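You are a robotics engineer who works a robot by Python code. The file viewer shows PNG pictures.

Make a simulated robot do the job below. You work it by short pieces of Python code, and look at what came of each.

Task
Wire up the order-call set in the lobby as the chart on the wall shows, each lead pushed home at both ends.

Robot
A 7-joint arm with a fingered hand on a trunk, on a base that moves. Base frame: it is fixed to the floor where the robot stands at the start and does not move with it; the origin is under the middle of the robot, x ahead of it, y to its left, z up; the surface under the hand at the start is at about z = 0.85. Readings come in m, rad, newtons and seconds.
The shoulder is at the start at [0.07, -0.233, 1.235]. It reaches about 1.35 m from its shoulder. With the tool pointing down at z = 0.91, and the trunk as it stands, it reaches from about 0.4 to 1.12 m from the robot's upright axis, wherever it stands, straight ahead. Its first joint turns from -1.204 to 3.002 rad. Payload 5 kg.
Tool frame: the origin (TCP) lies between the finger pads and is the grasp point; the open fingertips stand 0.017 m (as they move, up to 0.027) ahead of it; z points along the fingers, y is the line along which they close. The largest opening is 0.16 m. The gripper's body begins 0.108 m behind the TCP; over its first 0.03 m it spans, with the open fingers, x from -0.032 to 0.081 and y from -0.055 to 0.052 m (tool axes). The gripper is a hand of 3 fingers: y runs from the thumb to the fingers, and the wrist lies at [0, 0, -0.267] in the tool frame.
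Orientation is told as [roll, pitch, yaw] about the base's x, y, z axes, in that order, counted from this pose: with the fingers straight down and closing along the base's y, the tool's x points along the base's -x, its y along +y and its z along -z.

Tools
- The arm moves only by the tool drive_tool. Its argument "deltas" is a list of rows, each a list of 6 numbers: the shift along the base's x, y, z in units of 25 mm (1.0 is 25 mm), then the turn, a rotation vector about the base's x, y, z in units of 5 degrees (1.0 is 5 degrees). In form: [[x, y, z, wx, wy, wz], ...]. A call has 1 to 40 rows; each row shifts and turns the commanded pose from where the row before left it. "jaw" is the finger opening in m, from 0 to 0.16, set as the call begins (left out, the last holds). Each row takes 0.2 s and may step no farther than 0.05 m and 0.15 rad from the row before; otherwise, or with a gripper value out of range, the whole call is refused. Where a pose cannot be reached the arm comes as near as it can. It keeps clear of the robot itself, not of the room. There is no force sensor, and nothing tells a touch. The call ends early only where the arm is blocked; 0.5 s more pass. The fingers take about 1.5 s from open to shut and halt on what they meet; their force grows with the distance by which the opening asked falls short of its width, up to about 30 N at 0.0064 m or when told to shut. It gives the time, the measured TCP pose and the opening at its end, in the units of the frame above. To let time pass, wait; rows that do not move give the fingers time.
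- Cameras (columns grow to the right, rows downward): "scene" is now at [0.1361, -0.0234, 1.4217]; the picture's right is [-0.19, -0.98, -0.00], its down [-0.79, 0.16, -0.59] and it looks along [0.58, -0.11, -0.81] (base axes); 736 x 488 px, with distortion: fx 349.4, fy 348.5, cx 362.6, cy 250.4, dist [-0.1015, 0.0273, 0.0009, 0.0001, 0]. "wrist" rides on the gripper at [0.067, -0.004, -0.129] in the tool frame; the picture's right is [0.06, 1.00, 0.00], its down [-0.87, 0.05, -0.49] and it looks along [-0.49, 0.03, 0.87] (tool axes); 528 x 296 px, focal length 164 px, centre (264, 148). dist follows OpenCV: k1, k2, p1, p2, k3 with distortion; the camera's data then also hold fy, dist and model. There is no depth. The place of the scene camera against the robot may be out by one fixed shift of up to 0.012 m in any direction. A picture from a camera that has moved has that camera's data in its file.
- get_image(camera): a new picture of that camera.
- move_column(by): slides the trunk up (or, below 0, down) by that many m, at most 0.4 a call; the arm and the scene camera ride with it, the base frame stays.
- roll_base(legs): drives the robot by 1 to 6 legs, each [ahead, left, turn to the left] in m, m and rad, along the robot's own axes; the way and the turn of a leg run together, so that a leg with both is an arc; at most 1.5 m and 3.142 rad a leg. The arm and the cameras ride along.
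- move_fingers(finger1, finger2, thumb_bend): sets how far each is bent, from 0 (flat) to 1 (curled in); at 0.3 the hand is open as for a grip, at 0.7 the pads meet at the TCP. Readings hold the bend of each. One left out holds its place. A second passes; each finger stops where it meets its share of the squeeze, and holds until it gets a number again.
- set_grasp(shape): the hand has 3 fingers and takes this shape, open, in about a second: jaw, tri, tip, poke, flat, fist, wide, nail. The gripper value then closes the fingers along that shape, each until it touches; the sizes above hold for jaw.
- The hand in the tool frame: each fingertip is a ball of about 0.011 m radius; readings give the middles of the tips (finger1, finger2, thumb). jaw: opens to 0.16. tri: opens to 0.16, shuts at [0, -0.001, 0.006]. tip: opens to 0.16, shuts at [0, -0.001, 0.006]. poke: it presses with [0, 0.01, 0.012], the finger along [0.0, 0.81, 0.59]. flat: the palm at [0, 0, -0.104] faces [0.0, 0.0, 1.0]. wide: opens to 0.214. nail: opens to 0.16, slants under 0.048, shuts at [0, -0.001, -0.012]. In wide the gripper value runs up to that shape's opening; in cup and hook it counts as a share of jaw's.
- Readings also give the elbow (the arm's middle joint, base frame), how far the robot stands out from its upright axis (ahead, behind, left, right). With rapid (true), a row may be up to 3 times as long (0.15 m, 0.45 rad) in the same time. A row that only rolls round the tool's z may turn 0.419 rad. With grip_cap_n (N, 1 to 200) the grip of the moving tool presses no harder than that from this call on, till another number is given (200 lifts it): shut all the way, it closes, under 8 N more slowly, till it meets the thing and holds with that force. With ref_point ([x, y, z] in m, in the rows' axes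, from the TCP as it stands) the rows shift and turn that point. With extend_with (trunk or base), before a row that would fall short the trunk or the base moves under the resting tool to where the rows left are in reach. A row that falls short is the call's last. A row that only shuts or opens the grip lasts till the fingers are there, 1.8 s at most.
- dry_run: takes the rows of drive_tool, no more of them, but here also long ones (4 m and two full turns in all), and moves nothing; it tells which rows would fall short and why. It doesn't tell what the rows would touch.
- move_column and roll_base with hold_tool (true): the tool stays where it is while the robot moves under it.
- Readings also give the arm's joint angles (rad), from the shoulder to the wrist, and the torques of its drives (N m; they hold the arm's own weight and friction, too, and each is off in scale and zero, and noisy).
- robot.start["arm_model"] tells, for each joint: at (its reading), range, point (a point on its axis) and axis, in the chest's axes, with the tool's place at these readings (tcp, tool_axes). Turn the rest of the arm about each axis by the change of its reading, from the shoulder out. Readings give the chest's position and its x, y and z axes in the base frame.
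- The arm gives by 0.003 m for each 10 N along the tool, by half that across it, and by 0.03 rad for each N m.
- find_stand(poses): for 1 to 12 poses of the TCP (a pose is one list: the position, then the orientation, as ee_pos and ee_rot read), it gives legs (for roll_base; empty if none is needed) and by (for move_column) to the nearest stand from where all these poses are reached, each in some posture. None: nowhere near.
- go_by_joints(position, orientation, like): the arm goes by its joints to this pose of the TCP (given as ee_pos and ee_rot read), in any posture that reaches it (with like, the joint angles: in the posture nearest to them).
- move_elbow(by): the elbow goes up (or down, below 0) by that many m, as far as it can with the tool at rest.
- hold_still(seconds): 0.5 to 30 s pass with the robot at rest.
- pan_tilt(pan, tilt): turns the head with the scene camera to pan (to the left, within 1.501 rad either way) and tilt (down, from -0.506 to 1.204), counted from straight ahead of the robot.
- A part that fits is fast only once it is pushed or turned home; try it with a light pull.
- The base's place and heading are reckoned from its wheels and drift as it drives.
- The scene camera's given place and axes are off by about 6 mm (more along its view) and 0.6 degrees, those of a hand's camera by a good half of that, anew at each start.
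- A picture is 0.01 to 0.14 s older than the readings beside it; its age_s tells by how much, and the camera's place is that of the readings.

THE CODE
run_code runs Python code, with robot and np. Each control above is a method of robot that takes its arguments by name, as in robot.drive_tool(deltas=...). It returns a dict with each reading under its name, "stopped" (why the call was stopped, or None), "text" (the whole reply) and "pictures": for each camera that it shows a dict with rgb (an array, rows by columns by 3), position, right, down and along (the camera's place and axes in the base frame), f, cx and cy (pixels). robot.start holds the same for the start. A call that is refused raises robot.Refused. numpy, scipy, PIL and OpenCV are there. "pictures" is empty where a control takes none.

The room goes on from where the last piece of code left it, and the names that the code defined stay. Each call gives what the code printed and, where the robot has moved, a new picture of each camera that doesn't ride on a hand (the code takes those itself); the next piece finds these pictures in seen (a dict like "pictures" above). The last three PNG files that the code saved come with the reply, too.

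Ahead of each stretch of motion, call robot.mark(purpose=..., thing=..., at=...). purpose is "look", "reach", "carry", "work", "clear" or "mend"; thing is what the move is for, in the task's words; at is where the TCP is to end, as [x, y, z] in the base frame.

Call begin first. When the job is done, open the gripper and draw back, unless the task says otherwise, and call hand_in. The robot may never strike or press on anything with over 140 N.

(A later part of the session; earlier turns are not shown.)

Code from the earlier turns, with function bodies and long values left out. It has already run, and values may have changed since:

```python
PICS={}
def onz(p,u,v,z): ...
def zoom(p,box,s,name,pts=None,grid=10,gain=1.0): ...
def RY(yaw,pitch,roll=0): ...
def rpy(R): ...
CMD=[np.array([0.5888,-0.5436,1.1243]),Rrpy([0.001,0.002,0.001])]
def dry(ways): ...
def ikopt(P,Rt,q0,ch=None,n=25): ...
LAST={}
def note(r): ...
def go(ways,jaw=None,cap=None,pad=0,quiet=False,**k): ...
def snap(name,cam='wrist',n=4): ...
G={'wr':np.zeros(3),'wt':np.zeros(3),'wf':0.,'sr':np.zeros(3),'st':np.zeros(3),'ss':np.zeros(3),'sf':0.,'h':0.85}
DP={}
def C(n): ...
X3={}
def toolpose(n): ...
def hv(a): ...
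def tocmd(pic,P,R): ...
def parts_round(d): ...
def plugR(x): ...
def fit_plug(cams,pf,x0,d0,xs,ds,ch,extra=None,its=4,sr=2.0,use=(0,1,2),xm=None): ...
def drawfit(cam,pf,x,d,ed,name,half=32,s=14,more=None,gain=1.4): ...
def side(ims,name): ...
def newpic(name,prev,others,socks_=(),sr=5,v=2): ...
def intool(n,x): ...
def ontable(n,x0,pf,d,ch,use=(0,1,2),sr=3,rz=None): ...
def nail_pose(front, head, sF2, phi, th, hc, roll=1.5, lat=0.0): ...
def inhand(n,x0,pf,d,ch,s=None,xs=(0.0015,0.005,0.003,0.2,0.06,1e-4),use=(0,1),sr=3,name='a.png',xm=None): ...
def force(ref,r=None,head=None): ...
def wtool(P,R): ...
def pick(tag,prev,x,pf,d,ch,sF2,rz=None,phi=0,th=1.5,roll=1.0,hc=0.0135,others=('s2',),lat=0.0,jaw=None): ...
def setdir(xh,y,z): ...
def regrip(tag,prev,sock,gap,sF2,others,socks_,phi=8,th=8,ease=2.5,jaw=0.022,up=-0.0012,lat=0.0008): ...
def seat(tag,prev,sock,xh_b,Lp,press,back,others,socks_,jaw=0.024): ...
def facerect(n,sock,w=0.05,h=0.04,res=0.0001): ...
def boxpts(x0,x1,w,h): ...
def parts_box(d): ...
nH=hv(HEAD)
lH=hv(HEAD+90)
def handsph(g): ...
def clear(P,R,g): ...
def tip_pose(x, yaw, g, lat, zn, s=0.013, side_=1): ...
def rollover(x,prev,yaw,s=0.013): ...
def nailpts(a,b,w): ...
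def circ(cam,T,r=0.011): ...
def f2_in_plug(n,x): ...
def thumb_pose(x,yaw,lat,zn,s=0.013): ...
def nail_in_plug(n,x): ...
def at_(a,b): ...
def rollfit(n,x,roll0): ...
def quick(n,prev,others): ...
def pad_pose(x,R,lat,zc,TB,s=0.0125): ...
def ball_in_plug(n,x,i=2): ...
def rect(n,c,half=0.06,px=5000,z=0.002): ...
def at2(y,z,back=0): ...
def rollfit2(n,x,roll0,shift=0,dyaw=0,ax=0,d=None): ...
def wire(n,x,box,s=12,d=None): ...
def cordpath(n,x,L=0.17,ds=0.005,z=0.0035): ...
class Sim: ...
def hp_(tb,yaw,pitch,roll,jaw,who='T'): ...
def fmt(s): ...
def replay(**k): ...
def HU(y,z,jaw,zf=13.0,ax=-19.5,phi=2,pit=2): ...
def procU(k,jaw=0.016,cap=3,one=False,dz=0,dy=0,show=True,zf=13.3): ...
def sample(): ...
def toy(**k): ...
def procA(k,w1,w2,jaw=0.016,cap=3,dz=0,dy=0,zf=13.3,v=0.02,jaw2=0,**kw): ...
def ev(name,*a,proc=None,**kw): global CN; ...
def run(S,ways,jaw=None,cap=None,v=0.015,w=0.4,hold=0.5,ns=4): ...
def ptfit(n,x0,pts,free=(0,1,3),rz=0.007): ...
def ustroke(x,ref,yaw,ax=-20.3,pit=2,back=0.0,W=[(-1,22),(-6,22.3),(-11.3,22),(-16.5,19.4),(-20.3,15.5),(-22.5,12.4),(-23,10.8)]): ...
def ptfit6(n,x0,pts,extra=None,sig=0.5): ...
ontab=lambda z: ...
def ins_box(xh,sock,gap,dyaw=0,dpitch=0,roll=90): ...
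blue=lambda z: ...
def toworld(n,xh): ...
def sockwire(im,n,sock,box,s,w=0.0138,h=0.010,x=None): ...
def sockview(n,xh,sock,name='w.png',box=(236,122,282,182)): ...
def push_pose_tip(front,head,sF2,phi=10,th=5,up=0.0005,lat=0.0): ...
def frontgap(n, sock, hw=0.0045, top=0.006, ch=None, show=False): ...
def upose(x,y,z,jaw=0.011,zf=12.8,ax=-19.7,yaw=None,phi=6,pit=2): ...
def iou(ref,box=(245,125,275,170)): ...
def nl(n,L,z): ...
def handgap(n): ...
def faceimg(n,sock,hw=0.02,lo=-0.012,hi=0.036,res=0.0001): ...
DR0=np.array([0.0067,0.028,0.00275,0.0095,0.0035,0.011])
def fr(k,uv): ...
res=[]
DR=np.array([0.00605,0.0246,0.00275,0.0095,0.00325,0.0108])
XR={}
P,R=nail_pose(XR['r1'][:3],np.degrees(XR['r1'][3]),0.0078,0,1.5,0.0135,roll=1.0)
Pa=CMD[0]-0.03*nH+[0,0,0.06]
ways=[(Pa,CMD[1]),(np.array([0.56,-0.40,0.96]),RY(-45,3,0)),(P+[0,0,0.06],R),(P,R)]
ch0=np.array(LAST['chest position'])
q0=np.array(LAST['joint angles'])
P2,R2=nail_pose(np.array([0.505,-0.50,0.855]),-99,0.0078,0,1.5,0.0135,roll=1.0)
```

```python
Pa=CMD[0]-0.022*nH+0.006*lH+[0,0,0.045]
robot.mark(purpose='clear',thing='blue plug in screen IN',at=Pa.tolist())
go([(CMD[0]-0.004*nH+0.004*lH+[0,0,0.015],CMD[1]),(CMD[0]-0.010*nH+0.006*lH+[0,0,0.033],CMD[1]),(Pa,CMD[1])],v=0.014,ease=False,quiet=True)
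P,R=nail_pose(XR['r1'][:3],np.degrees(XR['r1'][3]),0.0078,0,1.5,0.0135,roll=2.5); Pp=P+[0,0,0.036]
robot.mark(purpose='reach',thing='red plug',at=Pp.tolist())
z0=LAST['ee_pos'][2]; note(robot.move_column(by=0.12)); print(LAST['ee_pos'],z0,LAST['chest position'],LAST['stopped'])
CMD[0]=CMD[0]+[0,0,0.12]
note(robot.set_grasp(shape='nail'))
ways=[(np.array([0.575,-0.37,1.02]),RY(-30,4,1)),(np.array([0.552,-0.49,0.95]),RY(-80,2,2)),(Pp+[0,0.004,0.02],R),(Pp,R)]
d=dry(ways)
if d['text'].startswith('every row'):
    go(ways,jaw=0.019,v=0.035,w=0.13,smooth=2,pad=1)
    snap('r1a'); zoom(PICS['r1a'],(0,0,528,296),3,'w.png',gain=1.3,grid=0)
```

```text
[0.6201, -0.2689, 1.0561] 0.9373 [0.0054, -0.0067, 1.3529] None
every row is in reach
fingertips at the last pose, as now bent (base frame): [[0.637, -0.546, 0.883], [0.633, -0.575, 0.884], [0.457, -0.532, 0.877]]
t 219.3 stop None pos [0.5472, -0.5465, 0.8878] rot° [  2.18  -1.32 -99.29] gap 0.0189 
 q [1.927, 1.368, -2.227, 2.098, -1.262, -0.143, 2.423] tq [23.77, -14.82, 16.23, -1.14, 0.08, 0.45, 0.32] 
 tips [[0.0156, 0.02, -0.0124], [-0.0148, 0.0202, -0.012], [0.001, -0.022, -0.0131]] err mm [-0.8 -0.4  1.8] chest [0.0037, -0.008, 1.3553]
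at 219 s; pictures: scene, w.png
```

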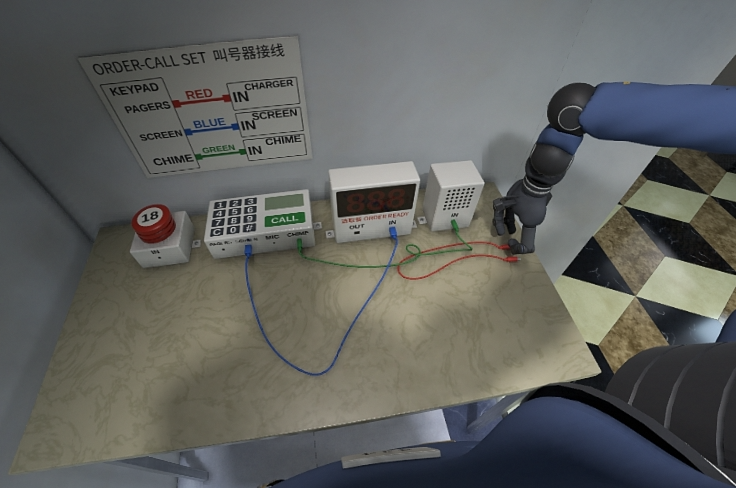

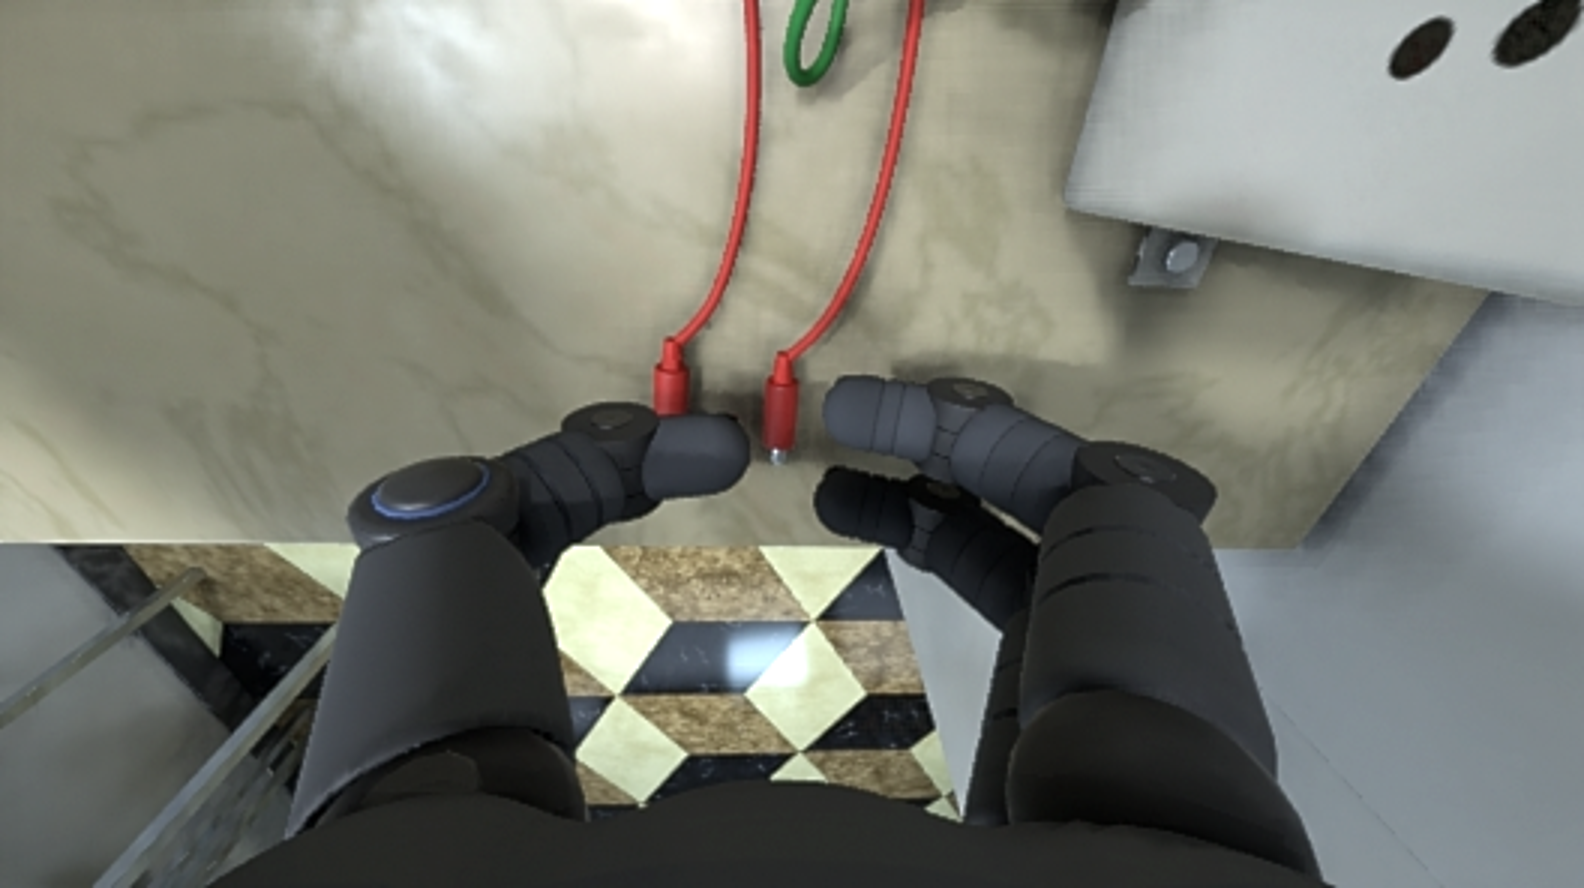

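```python
newpic('r1a','c1a',['c1b','w0','s2'],v=0,sr=7)
xr,ed=ontable('r1a',XR['r1'],parts_round,DR,1,use=(0,2)); xr2,ed2=ontable('r1a',XR['r2'],parts_round,DR,1,use=(0,2))
xx,dd,ED,sd=fit_plug([C('r1a')],parts_round,xr,DR,[0.001]*3+[0.02,0.002,1e-4],[1e-5,1e-5,0.0005,0.002,1e-5,1e-5],1,extra=lambda z:[(z[2]-G['h']-0.00605)/0.0001],use=(0,1,2),sr=2,its=4); print(dd*1e3)
drawfit(C('r1a'),parts_round,xr,DR,ed,'w.png',half=32,s=14,gain=1.6)
for k in['g2d','g2e','g1m','g1n']:
    if k in PICS and k in DP:
        pv,Rv=toolpose(k); print(k,np.degrees(rpy(Rv)).round(1),(((PICS[k]['tips']@Rv.T+pv)[:,2]-G['h'])*1e3).round(1))
```

```text
r1a c1a 15 med shift [ 0.3 -0.4] | r1a c1b 4 med shift [ 0.3 -0. ] | r1a s2 31 med shift [ 0.7 -0.2] | 
tool vis [ 0.5493 -0.5476  0.8876] [  2.42  -1.28 -99.16] tips clear mm [39.9 40.2 39.1]
plug [ 0.5446 -0.5681  0.8556] -99.5 tips in plug frame mm [[-37.0, 20.6, 44.8], [-6.6, 21.0, 45.1], [-22.2, -21.3, 44.1]]
plug [ 0.5048 -0.5586  0.8556] -104.1 tips in plug frame mm [[-39.1, 58.5, 44.8], [-8.8, 61.3, 45.1], [-20.9, 17.9, 44.1]]
[ 6.0495 24.6     3.0368  9.4953  3.2497 10.7999]
g2d [  0.7  -1.6 115.2] [14.2 12.4 13.8]
g2e [  0.7  -1.6 115.2] [11.9 13.4 14.6]
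g1m [  1.7  -2.1 131.1] [13.4 14.5 12.8]
g1n [  1.8  -2.1 131.4] [13.6 16.  14.7]
at 219 s; pictures: w.png
```

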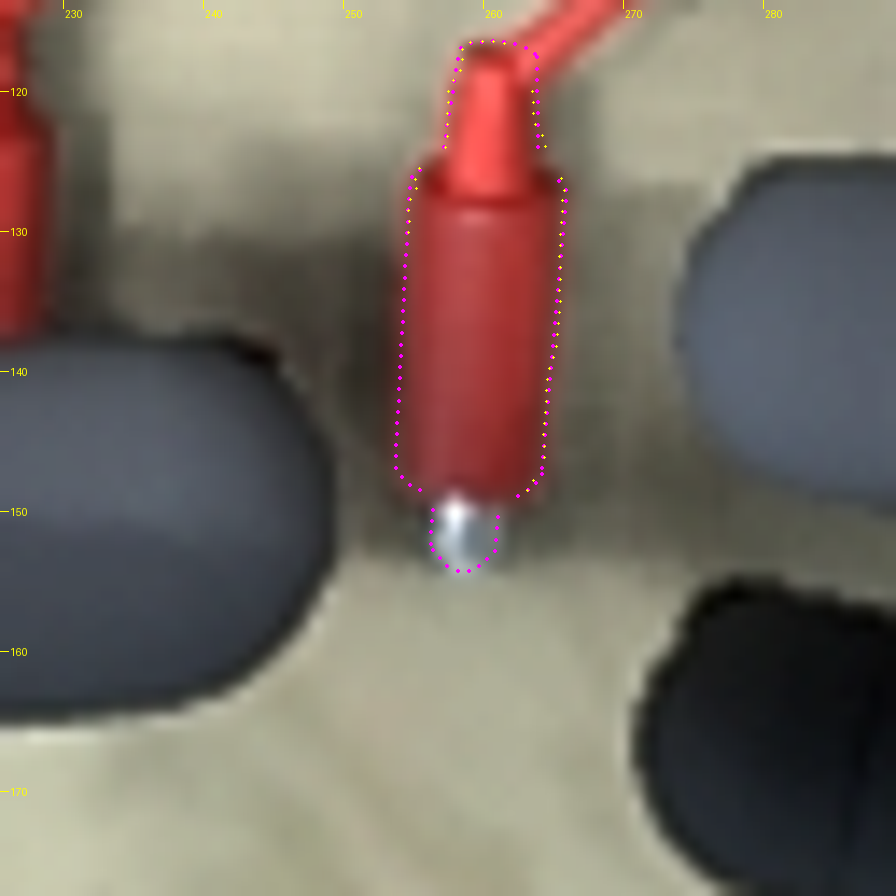

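```python
robot.mark(purpose='reach',thing='red plug',at=nail_pose(xr[:3],np.degrees(xr[3]),0.0084,2,1.5,0.0135)[0].tolist())
xr_,ed=pick('r1','r1a',xr,parts_round,DR,1,0.0084,phi=2,th=1.5,roll=1.0,hc=0.013,others=('s2','c1a'),lat=0.0012)
drawfit(C('r1d'),parts_round,xr_,DR,ed,'w.png',half=45,s=11,gain=1.8)
```

```text
t 221.3 stop None pos [0.5479, -0.545, 0.8536] rot° [  0.23  -1.66 -97.8 ] gap 0.0189 
 q [1.831, 1.332, -2.197, 2.051, -1.23, -0.141, 2.389] tq [19.92, -10.64, 11.59, -1.15, 0.18, 0.44, 0.28] 
 tips [[0.0156, 0.02, -0.0124], [-0.0148, 0.0202, -0.012], [0.0, -0.0214, -0.0141]] err mm [-0.3 -0.9  3.6] chest [0.0029, -0.0058, 1.3508]
r1d r1a 24 med shift [1.  2.1] | r1d s2 19 med shift [1. 2.] | r1d c1a 12 med shift [1.1 1.8] | 
tool vis [ 0.5505 -0.545   0.8545] [  0.32  -1.46 -97.63] tips clear mm [6.1 6.5 8. ]
plug [ 0.5445 -0.5678  0.8555] -100.0 tips in plug frame mm [[-40.2, 21.2, 11.1], [-9.9, 22.6, 11.4], [-23.0, -19.5, 12.9]]
at 221 s; pictures: scene, w.png
```

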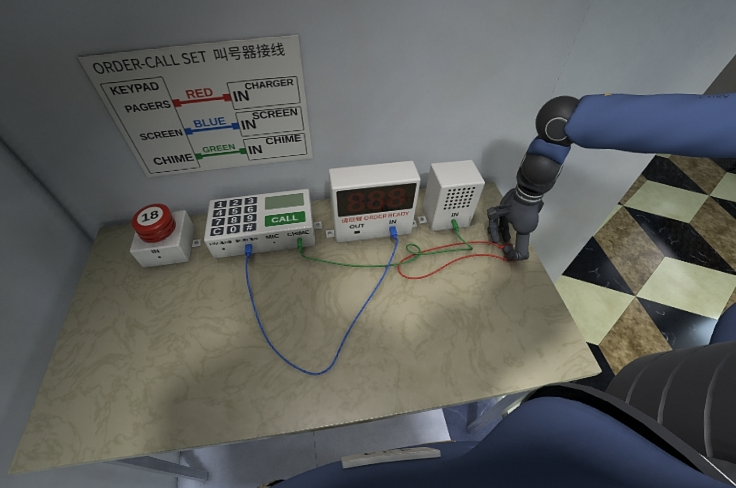

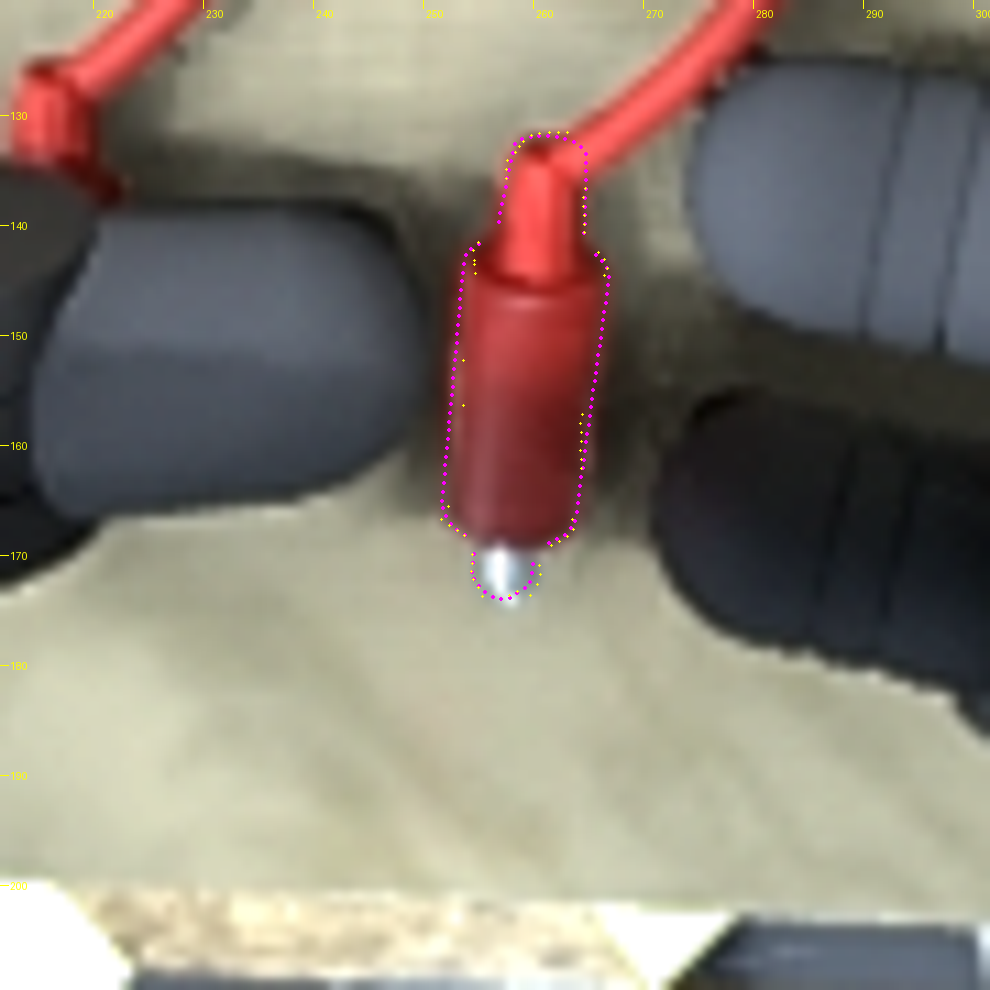

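```python
hr=np.degrees(xr_[3]); lr=hv(hr+90); fr_=hv(hr); c0=CMD[0].copy(); tq0=np.array(LAST['joint torques'])
ways=[(c0+[0,0,0.003]+0.002*lr+0.001*fr_,CMD[1]),(c0+[0,0,0.002]+0.009*lr+0.0012*fr_,CMD[1]),(c0+[0,0,-0.0008]+0.014*lr+0.0012*fr_,CMD[1])]
go(ways,jaw=0.013,v=0.004,ease=False,pad=1)
newpic('r1e0','r1d',['r1a','s2','c1a'],v=0)
x0=xr_.copy(); x0[:3]+=0.011*lr
xr_,ed=ontable('r1e0',x0,parts_round,DR,1,sr=4)
drawfit(C('r1e0'),parts_round,xr_,DR,ed,'w.png',half=60,s=8,gain=1.8)
```

```text
t 223.0 stop None pos [0.5618, -0.5473, 0.8596] rot° [  0.52  -1.55 -97.8 ] gap 0.0161 
 q [1.827, 1.319, -2.187, 2.026, -1.229, -0.131, 2.377] tq [16.04, -9.95, 9.22, -2.68, 1.13, 0.17, 0.29] 
 tips [[0.0156, 0.0173, -0.0108], [-0.0144, 0.0169, -0.012], [-0.0002, -0.0188, -0.0132]] err mm [-0.   0.4 10.4] chest [0.002, -0.0067, 1.3516]
r1e0 r1d 22 med shift [-1.5 -1.3] | r1e0 r1a 22 med shift [-1.5 -1.4] | r1e0 s2 18 med shift [-1.4 -1.3] | r1e0 c1a 13 med shift [-1.5 -1.4] | 
tool vis [ 0.5632 -0.5481  0.8583] [  0.65  -1.44 -97.68] tips clear mm [ 8.4 10.3 10.8]
plug [ 0.553  -0.5661  0.8555] -98.5 tips in plug frame mm [[-35.4, 24.4, 13.3], [-5.4, 24.4, 15.3], [-19.2, -11.5, 15.7]]
at 223 s; pictures: scene, w.png
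```

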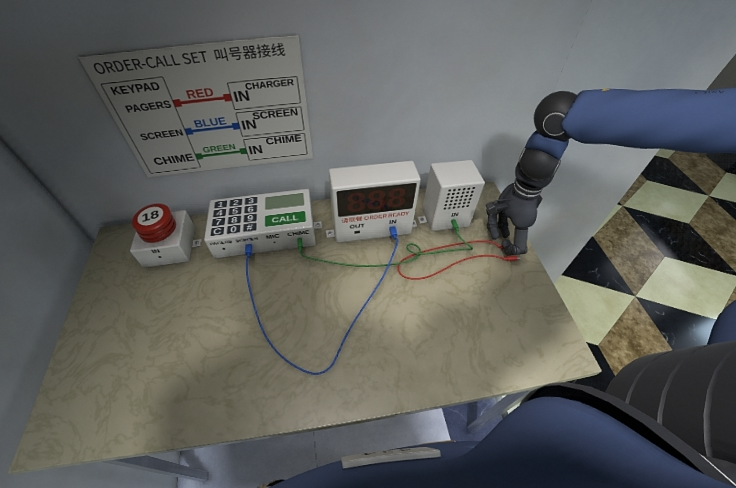

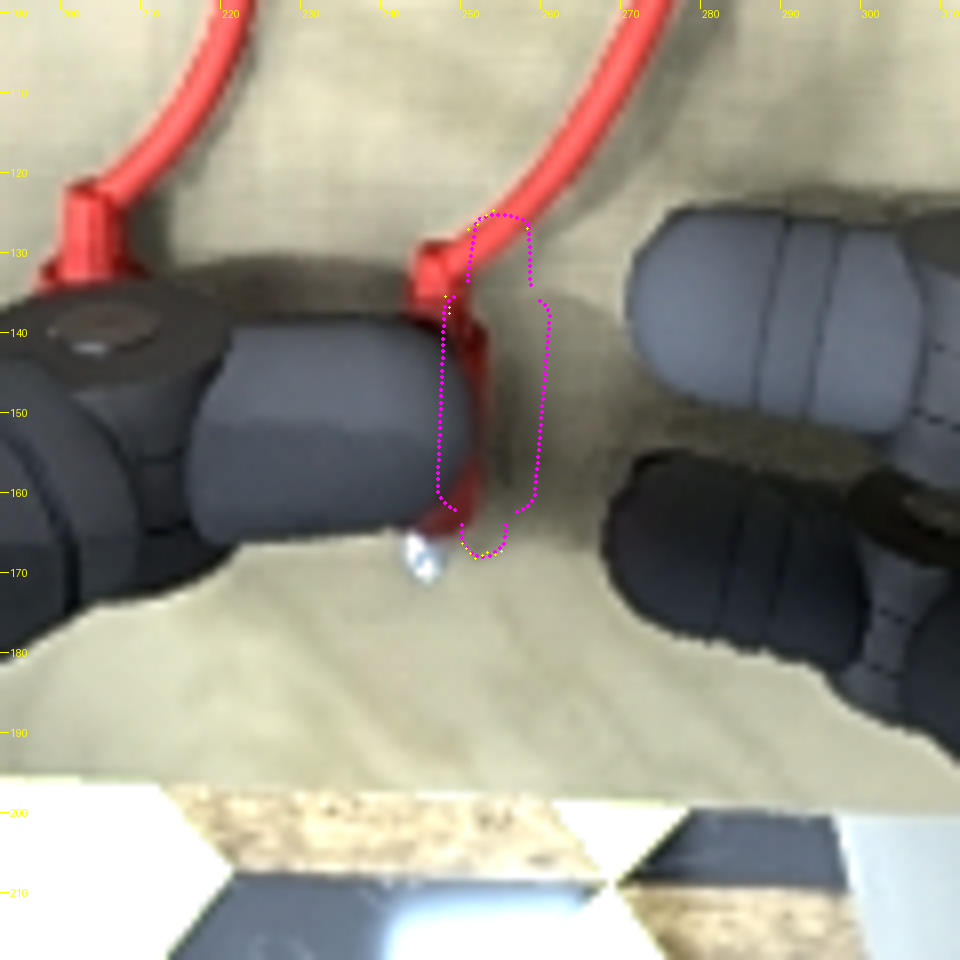

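```python
x0=xr.copy(); x0[2]=G['h']+0.00605
xq=ptfit('r1e0',x0,[((-0.0354,0,0),(246.5,131.5)),((0.0075,0,0),(245.3,168.3))]); print(((xq[:3]-xr[:3])@plugR(xr)*1e3).round(1),np.degrees(xq[3]))
P,R=nail_pose(xq[:3],np.degrees(xq[3]),0.0070,0.5,1.5,0.0135,roll=1.2,lat=0.0022); Pc,Rc=tocmd('r1a',P,R)
robot.mark(purpose='mend',thing='red plug',at=Pc.tolist())
up=CMD[0].copy(); up[2]=Pc[2]+0.013
go([(up,CMD[1])],v=0.007,ease=False,quiet=True)
go([(Pc+[0,0,0.012],Rc),(Pc+[0,0,0.007],Rc)],jaw=0.021,v=0.006,ease=False,pad=1); tq0=np.array(LAST['joint torques'])
newpic('r1f','r1d',['r1a','s2','c1a'],v=0)
xr_,ed=ontable('r1f',xq,parts_round,DR,1,sr=3)
drawfit(C('r1f'),parts_round,xr_,DR,ed,'w.png',half=60,s=8,gain=1.8)
```

```text
res [ 0.  -0.5 -0.   0.6]
[ 1.6  0.4 -0.1] -98.54707483046668
t 225.2 stop None pos [0.5488, -0.5463, 0.8567] rot° [  0.8   -1.6  -97.86] gap 0.0212 
 q [1.822, 1.346, -2.176, 2.059, -1.237, -0.152, 2.386] tq [24.59, -9.77, 15.05, -0.26, -0.02, 0.45, 0.07] 
 tips [[0.0145, 0.0212, -0.0112], [-0.0144, 0.0215, -0.0119], [-0.0004, -0.0223, -0.0134]] err mm [-0.1  0.9 -0.8] chest [0.0038, -0.0069, 1.3519]
r1f r1d 25 med shift [-0.3  0.6] | r1f r1a 26 med shift [-0.1  0.5] | r1f s2 20 med shift [-0.   0.5] | r1f c1a 12 med shift [-0.2  0.4] | 
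tool vis [ 0.5504 -0.5476  0.8576] [  0.94  -1.48 -97.73] tips clear mm [ 8.3  9.7 10.2]
plug [ 0.5455 -0.5689  0.8555] -99.3 tips in plug frame mm [[-37.2, 21.9, 13.2], [-8.3, 23.0, 14.7], [-21.1, -21.2, 15.1]]
at 225 s; pictures: scene, w.png
```

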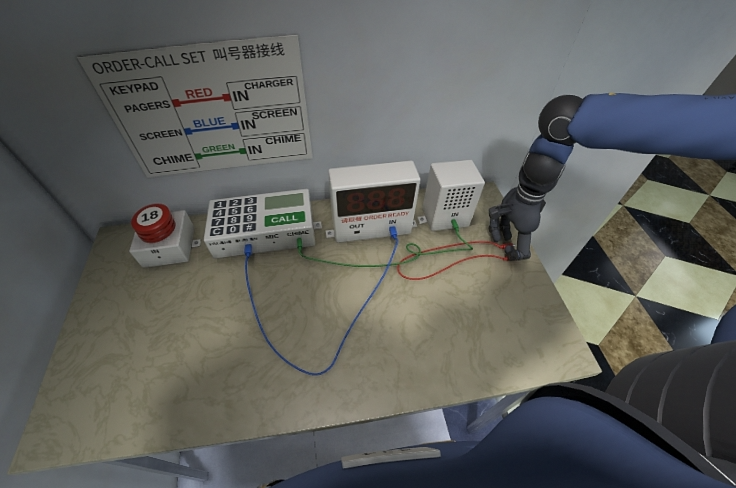

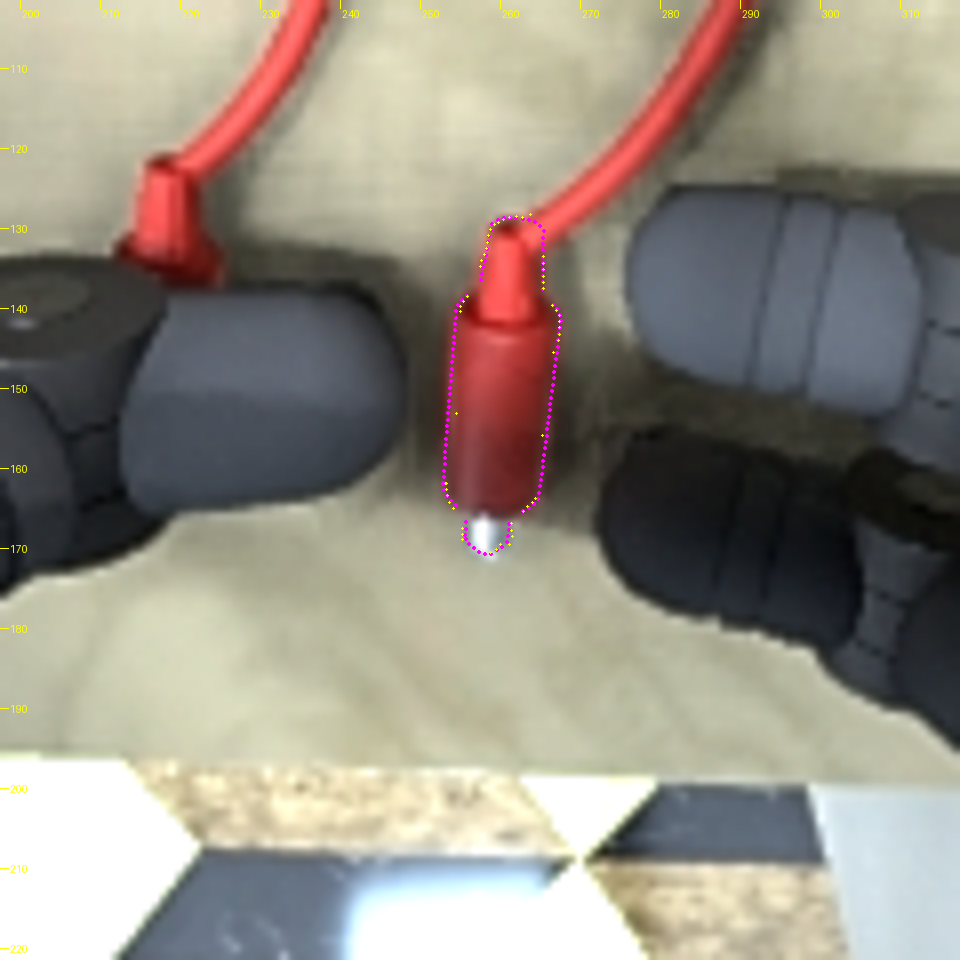

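```python
hr=np.degrees(xr_[3]); lr=hv(hr+90); c0=CMD[0].copy()
robot.mark(purpose='reach',thing='red plug',at=(c0+0.0025*lr-[0,0,0.008]).tolist())
go([(c0+0.0025*lr-[0,0,0.003],CMD[1]),(c0+0.0025*lr-[0,0,0.0085],CMD[1])],v=0.004,ease=False,pad=1); force(tq0)
newpic('r1g','r1f',['r1a','s2','c1a'],v=0)
xr_,ed=ontable('r1g',xr_,parts_round,DR,1,sr=2.5); xq2,ed2=ontable('r1g',xr2,parts_round,DR,1,use=(2,),sr=3)
drawfit(C('r1g'),parts_round,xr_,DR,ed,'w.png',half=60,s=8,gain=1.8)
```

```text
t 226.3 stop None pos [0.5511, -0.5482, 0.8551] rot° [  0.4   -1.49 -98.15] gap 0.0206 
 q [1.812, 1.335, -2.175, 2.044, -1.234, -0.145, 2.386] tq [18.14, -9.92, 11.18, -0.66, 0.59, 0.74, 0.26] 
 tips [[0.0145, 0.0212, -0.0112], [-0.0144, 0.0215, -0.0119], [0.0, -0.0212, -0.0144]] err mm [-0.3 -0.6  6.1] chest [0.0037, -0.0073, 1.3522]
hand pushes: forward 0.7 left 1.5 up -12.6 N
r1g r1f 27 med shift [-0.  -2.1] | r1g r1a 24 med shift [-0.1 -2. ] | r1g s2 19 med shift [ 0.  -2.3] | r1g c1a 12 med shift [-0.  -1.8] | 
tool vis [ 0.5532 -0.5487  0.8543] [  0.47  -1.41 -98.13] tips clear mm [4.8 6.2 8. ]
plug [ 0.5454 -0.569   0.8556] -99.1 tips in plug frame mm [[-36.4, 25.3, 9.7], [-7.6, 26.1, 11.2], [-21.3, -16.9, 13.0]]
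plug [ 0.5052 -0.5578  0.8556] -106.7 tips in plug frame mm [[-40.4, 62.0, 9.7], [-11.9, 66.6, 11.2], [-19.8, 22.2, 12.9]]
at 226 s; pictures: scene, w.png
```

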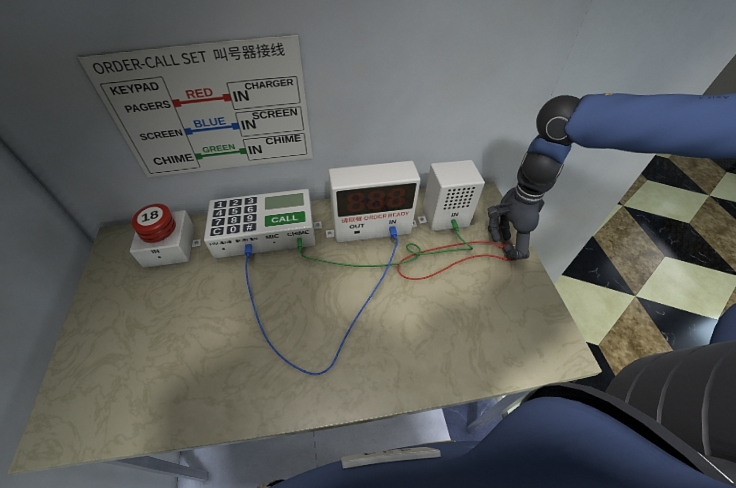

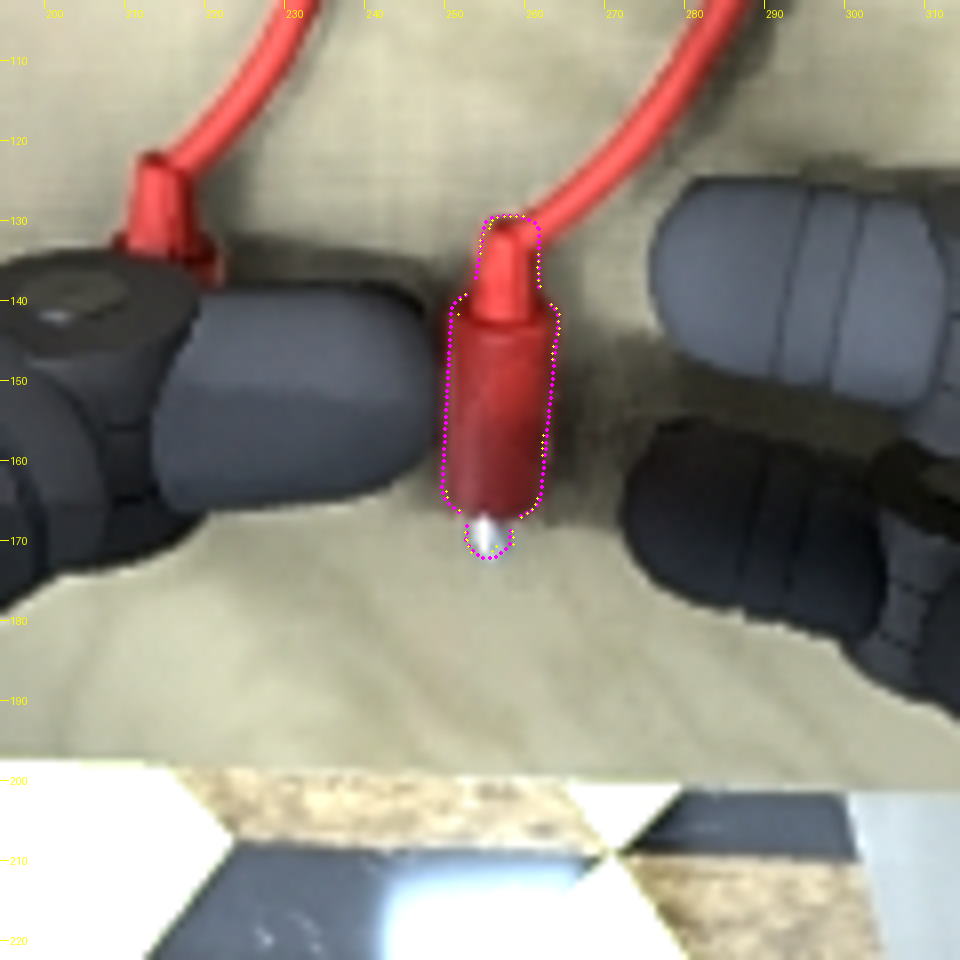

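```python
pv,Rv=toolpose('r1g'); R=RY(np.degrees(rpy(Rv)[2]),1.2,-4.5)
F=np.array([[0.0145,0.0212,-0.0116],[-0.0144,0.0215,-0.0118]]); Mt=np.array([0,0,-0.0125])
M=pv+Rv@Mt-0.003*lr; P=M-R@Mt; P[2]=G['h']+0.0128-(F@R.T)[:,2].min()
print('thumb height',(P+R@np.array([0,-0.022,-0.0134]))[2]-G['h'])
Pc,Rc=tocmd('r1f',P,R); print(Pc-CMD[0])
go([(Pc+[0,0,0.001],Rc),(Pc,Rc)],v=0.003,w=0.04,ease=False,nmin=3,pad=0); force(tq0)
newpic('r1h','r1g',['r1a','s2','c1a'],v=0)
xr_,ed=ontable('r1h',xr_,parts_round,DR,1,sr=2.5); xpre=intool('r1h',xr_); print(xpre[:3])
drawfit(C('r1h'),parts_round,xr_,DR,ed,'w.png',half=60,s=8,gain=1.8)
```

```text
thumb height 0.018286412313015754
[-0.0037  0.0003  0.0032]
t 227.4 stop None pos [0.5458, -0.5478, 0.8547] rot° [ -4.76  -1.03 -98.49] gap 0.021 
 q [1.805, 1.302, -2.169, 1.997, -1.278, -0.054, 2.384] tq [25.44, -8.5, 15.37, -1.53, -0.08, 0.66, 0.33] 
 tips [[0.0145, 0.0212, -0.0112], [-0.0144, 0.0215, -0.0119], [0.0003, -0.0241, -0.0118]] err mm [-1.8 -0.6  2.5] chest [0.0031, -0.0072, 1.3518]
hand pushes: forward -0.3 left -0.2 up 1.3 N
r1h r1g 27 med shift [0.8 1.8] | r1h r1a 29 med shift [0.8 2.1] | r1h s2 26 med shift [0.8 2.2] | r1h c1a 13 med shift [0.7 1.6] | 
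tool vis [ 0.5487 -0.5486  0.8536] [ -4.56  -0.96 -98.46] tips clear mm [2.4 3.5 6.8]
plug [ 0.5454 -0.5691  0.8555] -99.5 tips in plug frame mm [[-35.8, 21.6, 7.3], [-6.9, 22.5, 8.5], [-20.9, -23.3, 11.7]]
[-0.0208 -0.0003 -0.0015]
at 228 s; pictures: scene, w.png
```

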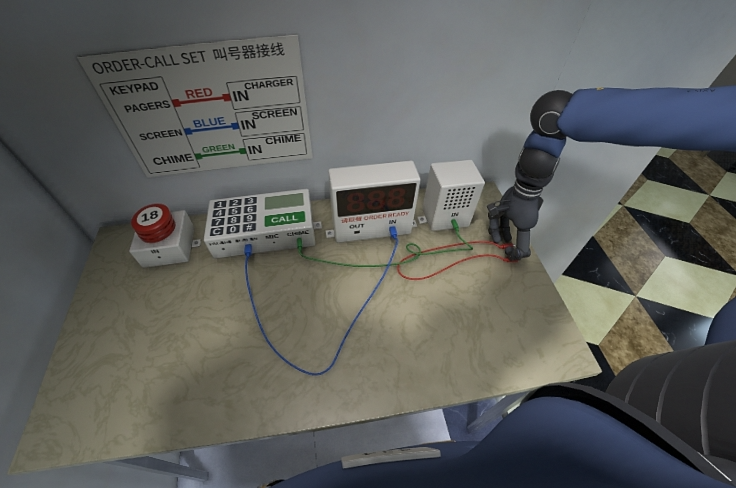

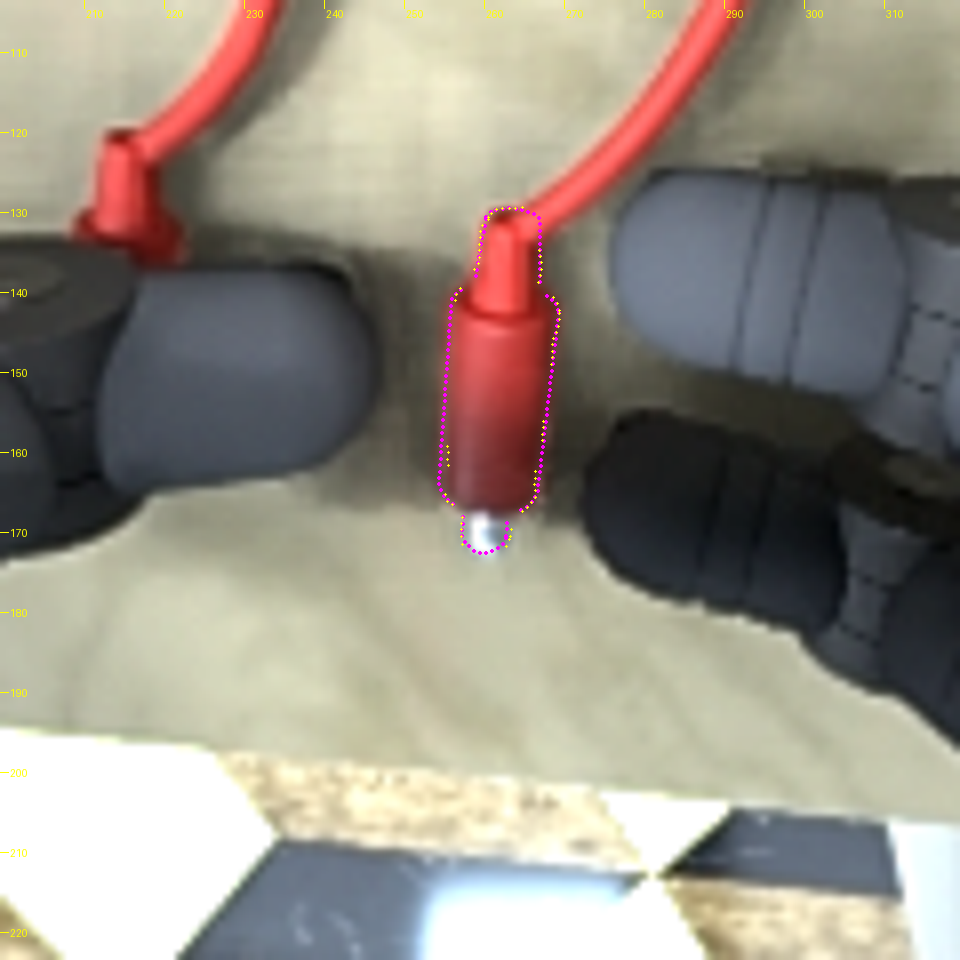

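```python
go([(CMD[0]-[0,0,0.002]+0.001*lr,CMD[1])],nmin=2,quiet=True)
go([(CMD[0],CMD[1])],jaw=0.0,cap=6,nmin=3,quiet=True); force(tq0)
snap('r1i'); DP['r1i']=DP['r1h'].copy(); print(LAST['ee_pos'],LAST['fingertips'])
robot.mark(purpose='carry',thing='red plug to keypad PAGERS',at=(X3['pagers']-0.045*nH).tolist())
go([(CMD[0]+[0,0,0.016],CMD[1])],v=0.006,ease=False)
snap('r1j'); DP['r1j']=DP['r1h'].copy()
side([zoom(PICS[k],(225,110,300,190),11,None,gain=1.8) for k in['r1i','r1j']],'w.png')
```

```text
hand pushes: forward -0.4 left -0.8 up 0.7 N
[0.5466, -0.5476, 0.8533] [[0.0149, 0.0068, -0.0109], [-0.0148, 0.0129, -0.0119], [-0.0003, -0.0171, -0.0133]]
t 231.5 stop None pos [0.5471, -0.5486, 0.8672] rot° [ -4.53  -1.09 -98.55] gap 0.0025 
 q [1.819, 1.311, -2.154, 2.007, -1.302, -0.047, 2.389] tq [26.17, -11.95, 15.37, -2.45, -0.29, 0.66, 0.22] 
 tips [[0.0149, 0.0068, -0.0109], [-0.0148, 0.0129, -0.0119], [-0.0003, -0.0171, -0.0133]] err mm [-1.5 -1.2  1. ] chest [0.003, -0.0071, 1.3518]
at 231 s; pictures: scene, w.png
```

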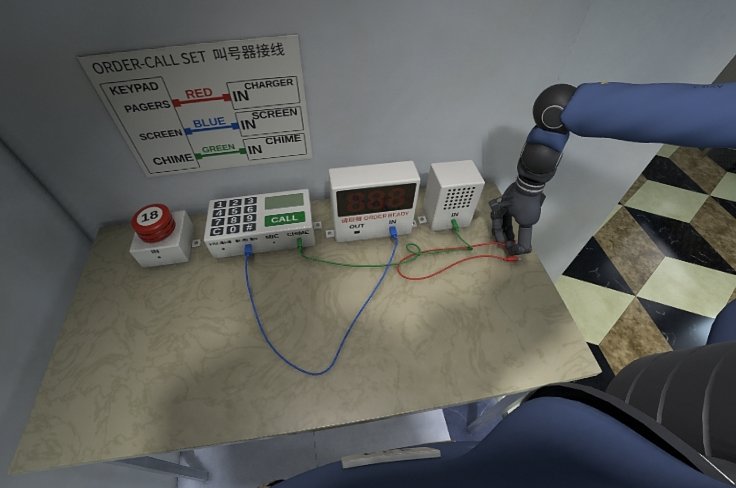

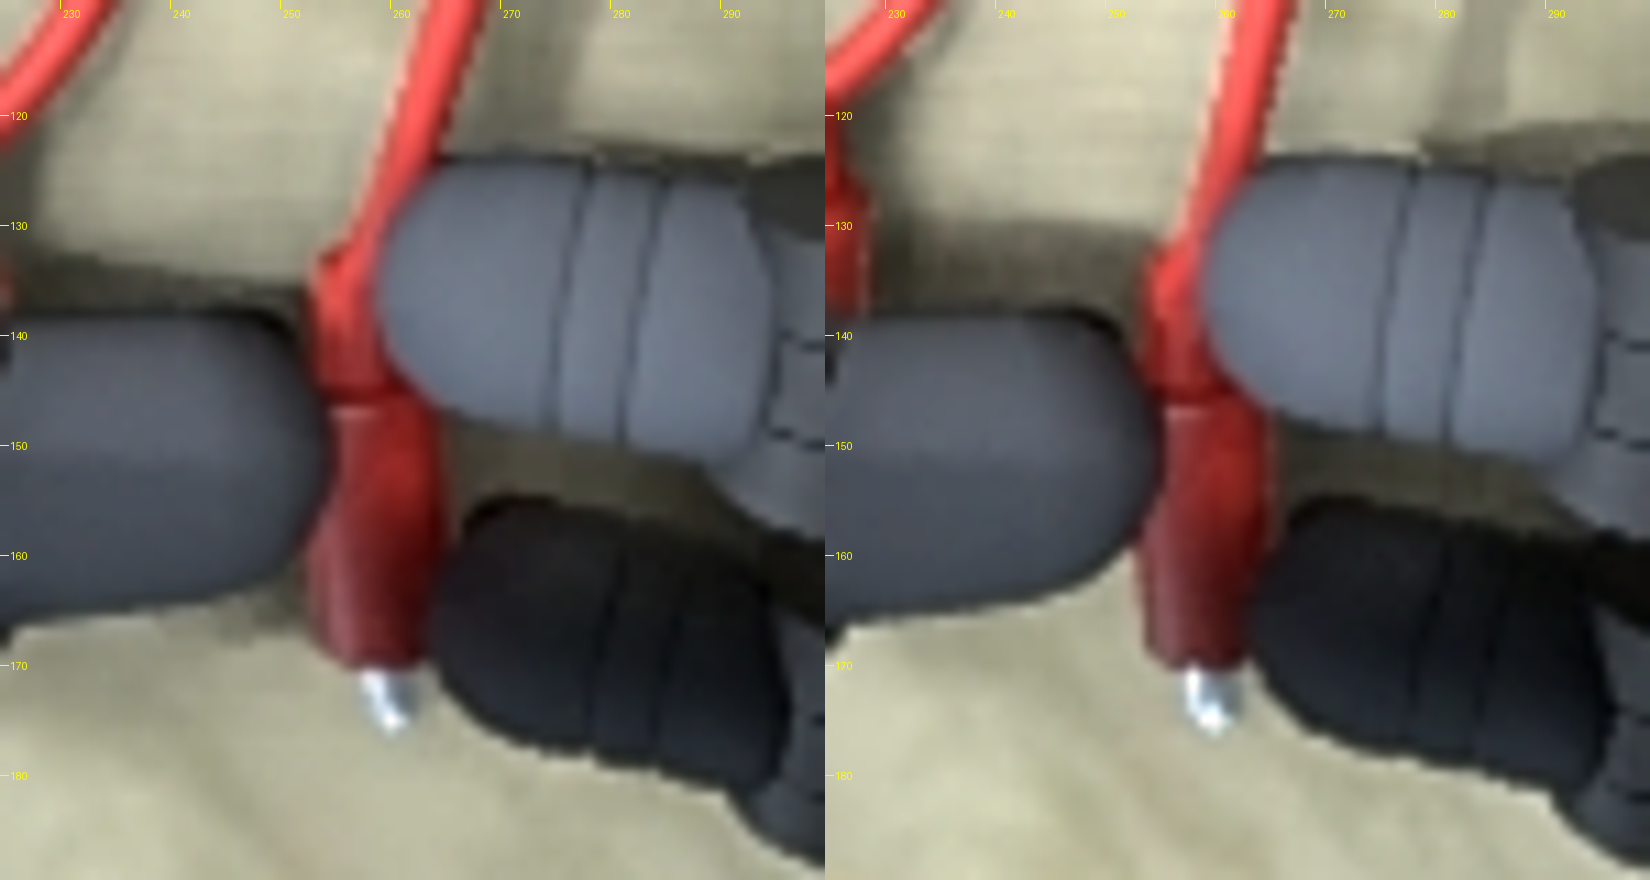

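```python
c0=CMD[0].copy()
go([(c0+[-0.002,0,0.012],CMD[1])],jaw=0.0,cap=18,nmin=3,ease=False,quiet=True)
ways=[(c0+[-0.03,0.002,0.026],CMD[1]),(np.array([0.46,-0.535,0.905]),RY(-96,1,-4.5)),(np.array([0.425,-0.515,0.915]),RY(-88,1,-4.5))]
d=dry(ways)
if d['text'].startswith('every'):
    go(ways,jaw=0.0,cap=30,v=0.022,w=0.08,smooth=1,pad=0)
snap('r1k'); DP['r1k']=DP['r1h'].copy()
zoom(PICS['r1k'],(0,0,528,296),3,'w2.png',gain=1.3,grid=0)
x0=xpre.copy(); x0[:3]=[-0.0208,-0.002,-0.003]; x0=setdir(x0,0.12,-0.03); x0[5]=np.pi
xh=inhand('r1k',x0,parts_round,DR,1,xs=(0.0007,0.005,0.003,0.2,0.03,1e-4),use=(0,1),sr=3,name='w.png')
```

```text
every row is in reach
fingertips at the last pose, as now bent (base frame): [[0.431, -0.5, 0.926], [0.436, -0.53, 0.927], [0.41, -0.516, 0.93]]
t 234.7 stop None pos [0.4242, -0.5146, 0.9157] rot° [ -4.53  -0.74 -88.41] gap 0.0001 
 q [1.881, 1.497, -2.098, 2.321, -1.464, -0.089, 2.358] tq [15.29, -12.69, 14.88, -0.68, -0.24, 0.65, 0.22] 
 tips [[0.0149, 0.0068, -0.0109], [-0.0149, 0.0112, -0.0122], [-0.0002, -0.0147, -0.0119]] err mm [-0.8  0.4  0.7] chest [0.0023, -0.0088, 1.3519]
in hand mm [-20.8  -2.7  -3. ] dir [-0.998  0.062 -0.03 ] sd [0.7  1.06 3.  ] [4.3 1.7] edges [7]
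at 235 s; pictures: scene, w2.png, w.png
```

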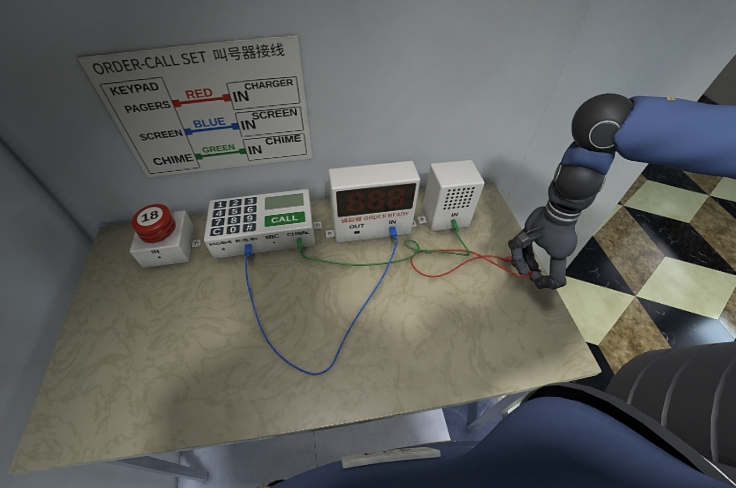

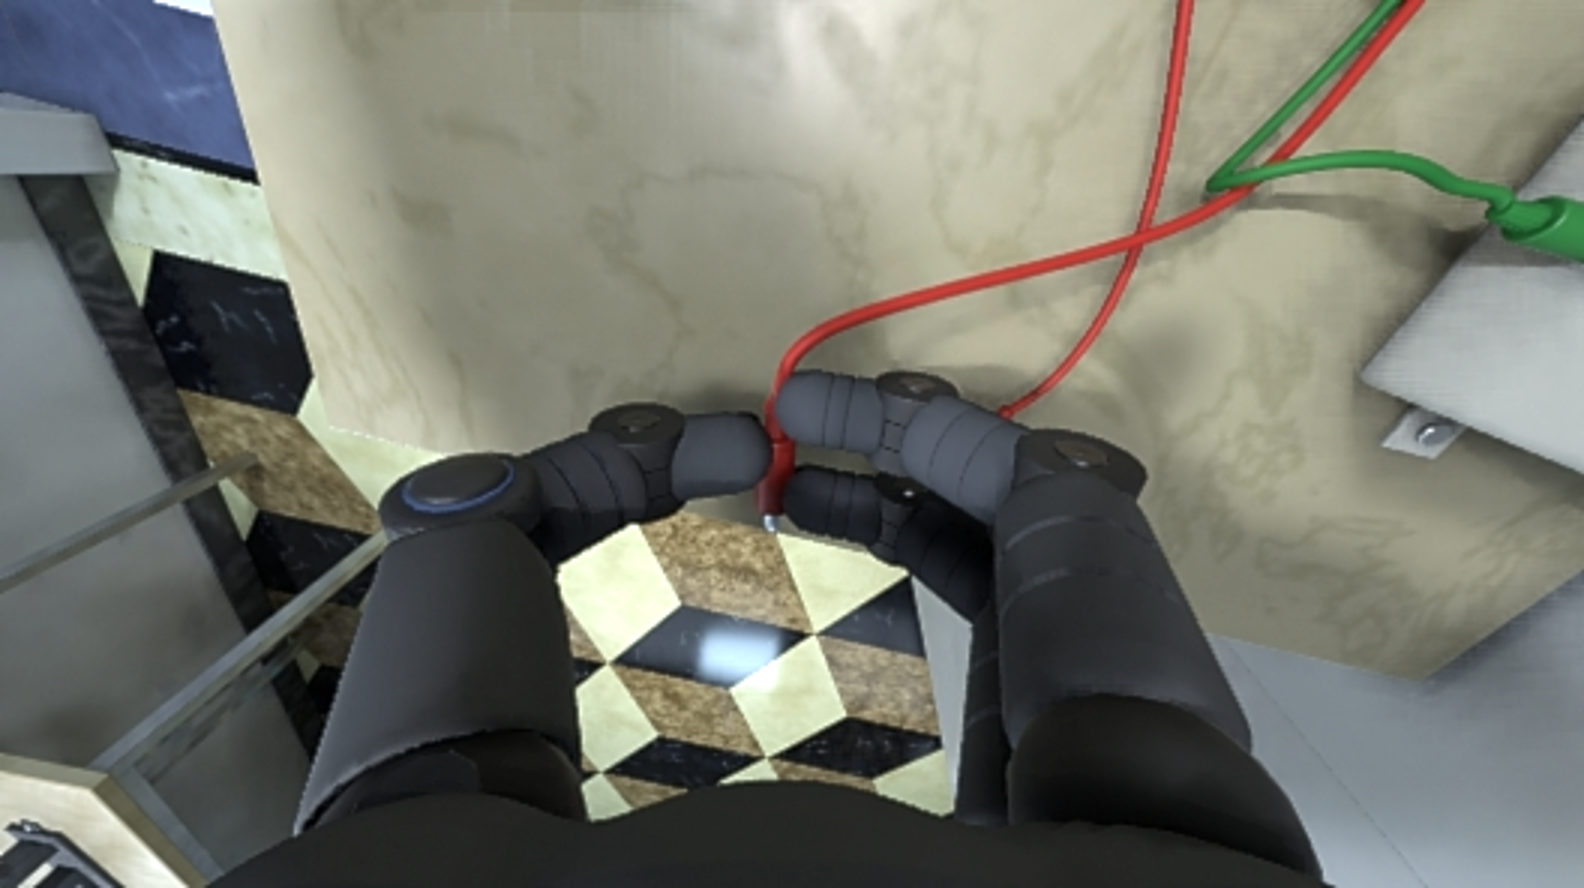

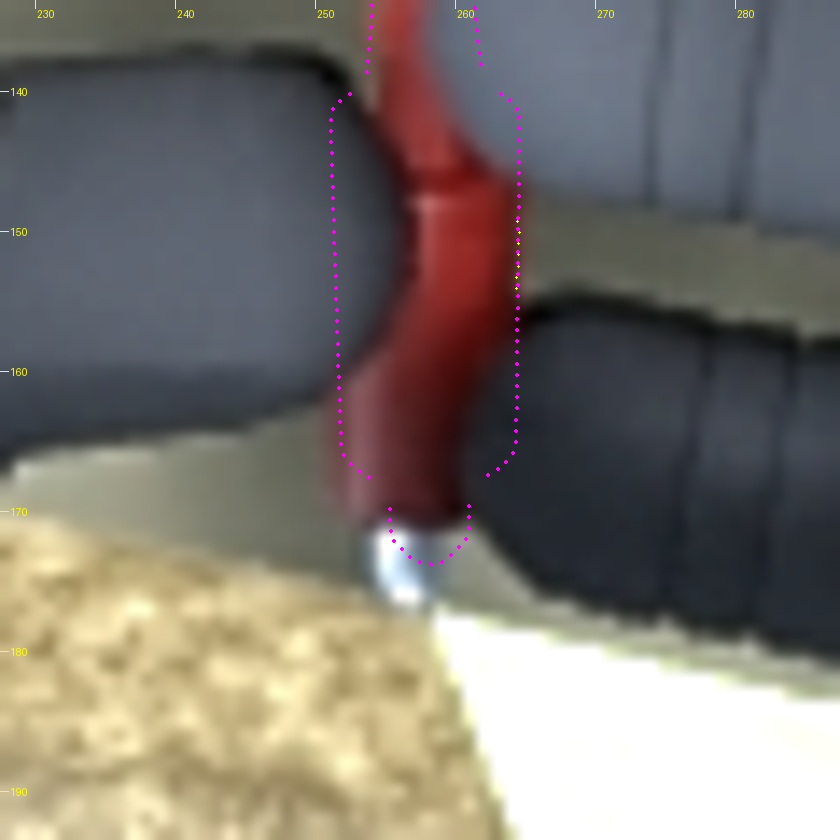

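```python
r=robot.get_image(camera='scene')
from PIL import Image
p=r['pictures']['scene']
Image.fromarray(p['rgb']).resize((1472,976),Image.LANCZOS).save('/tmp/sc.png')
r=robot.get_image(camera='wrist')
p=r['pictures']['wrist']
Image.fromarray(p['rgb']).resize((1584,888),Image.LANCZOS).save('/tmp/wr.png')
print({k:r[k] for k in r if k not in('pictures','text')})
```

```text
{'stopped': None, 'taken': ''}
at 239 s; pictures: sc.png, wr.png
```

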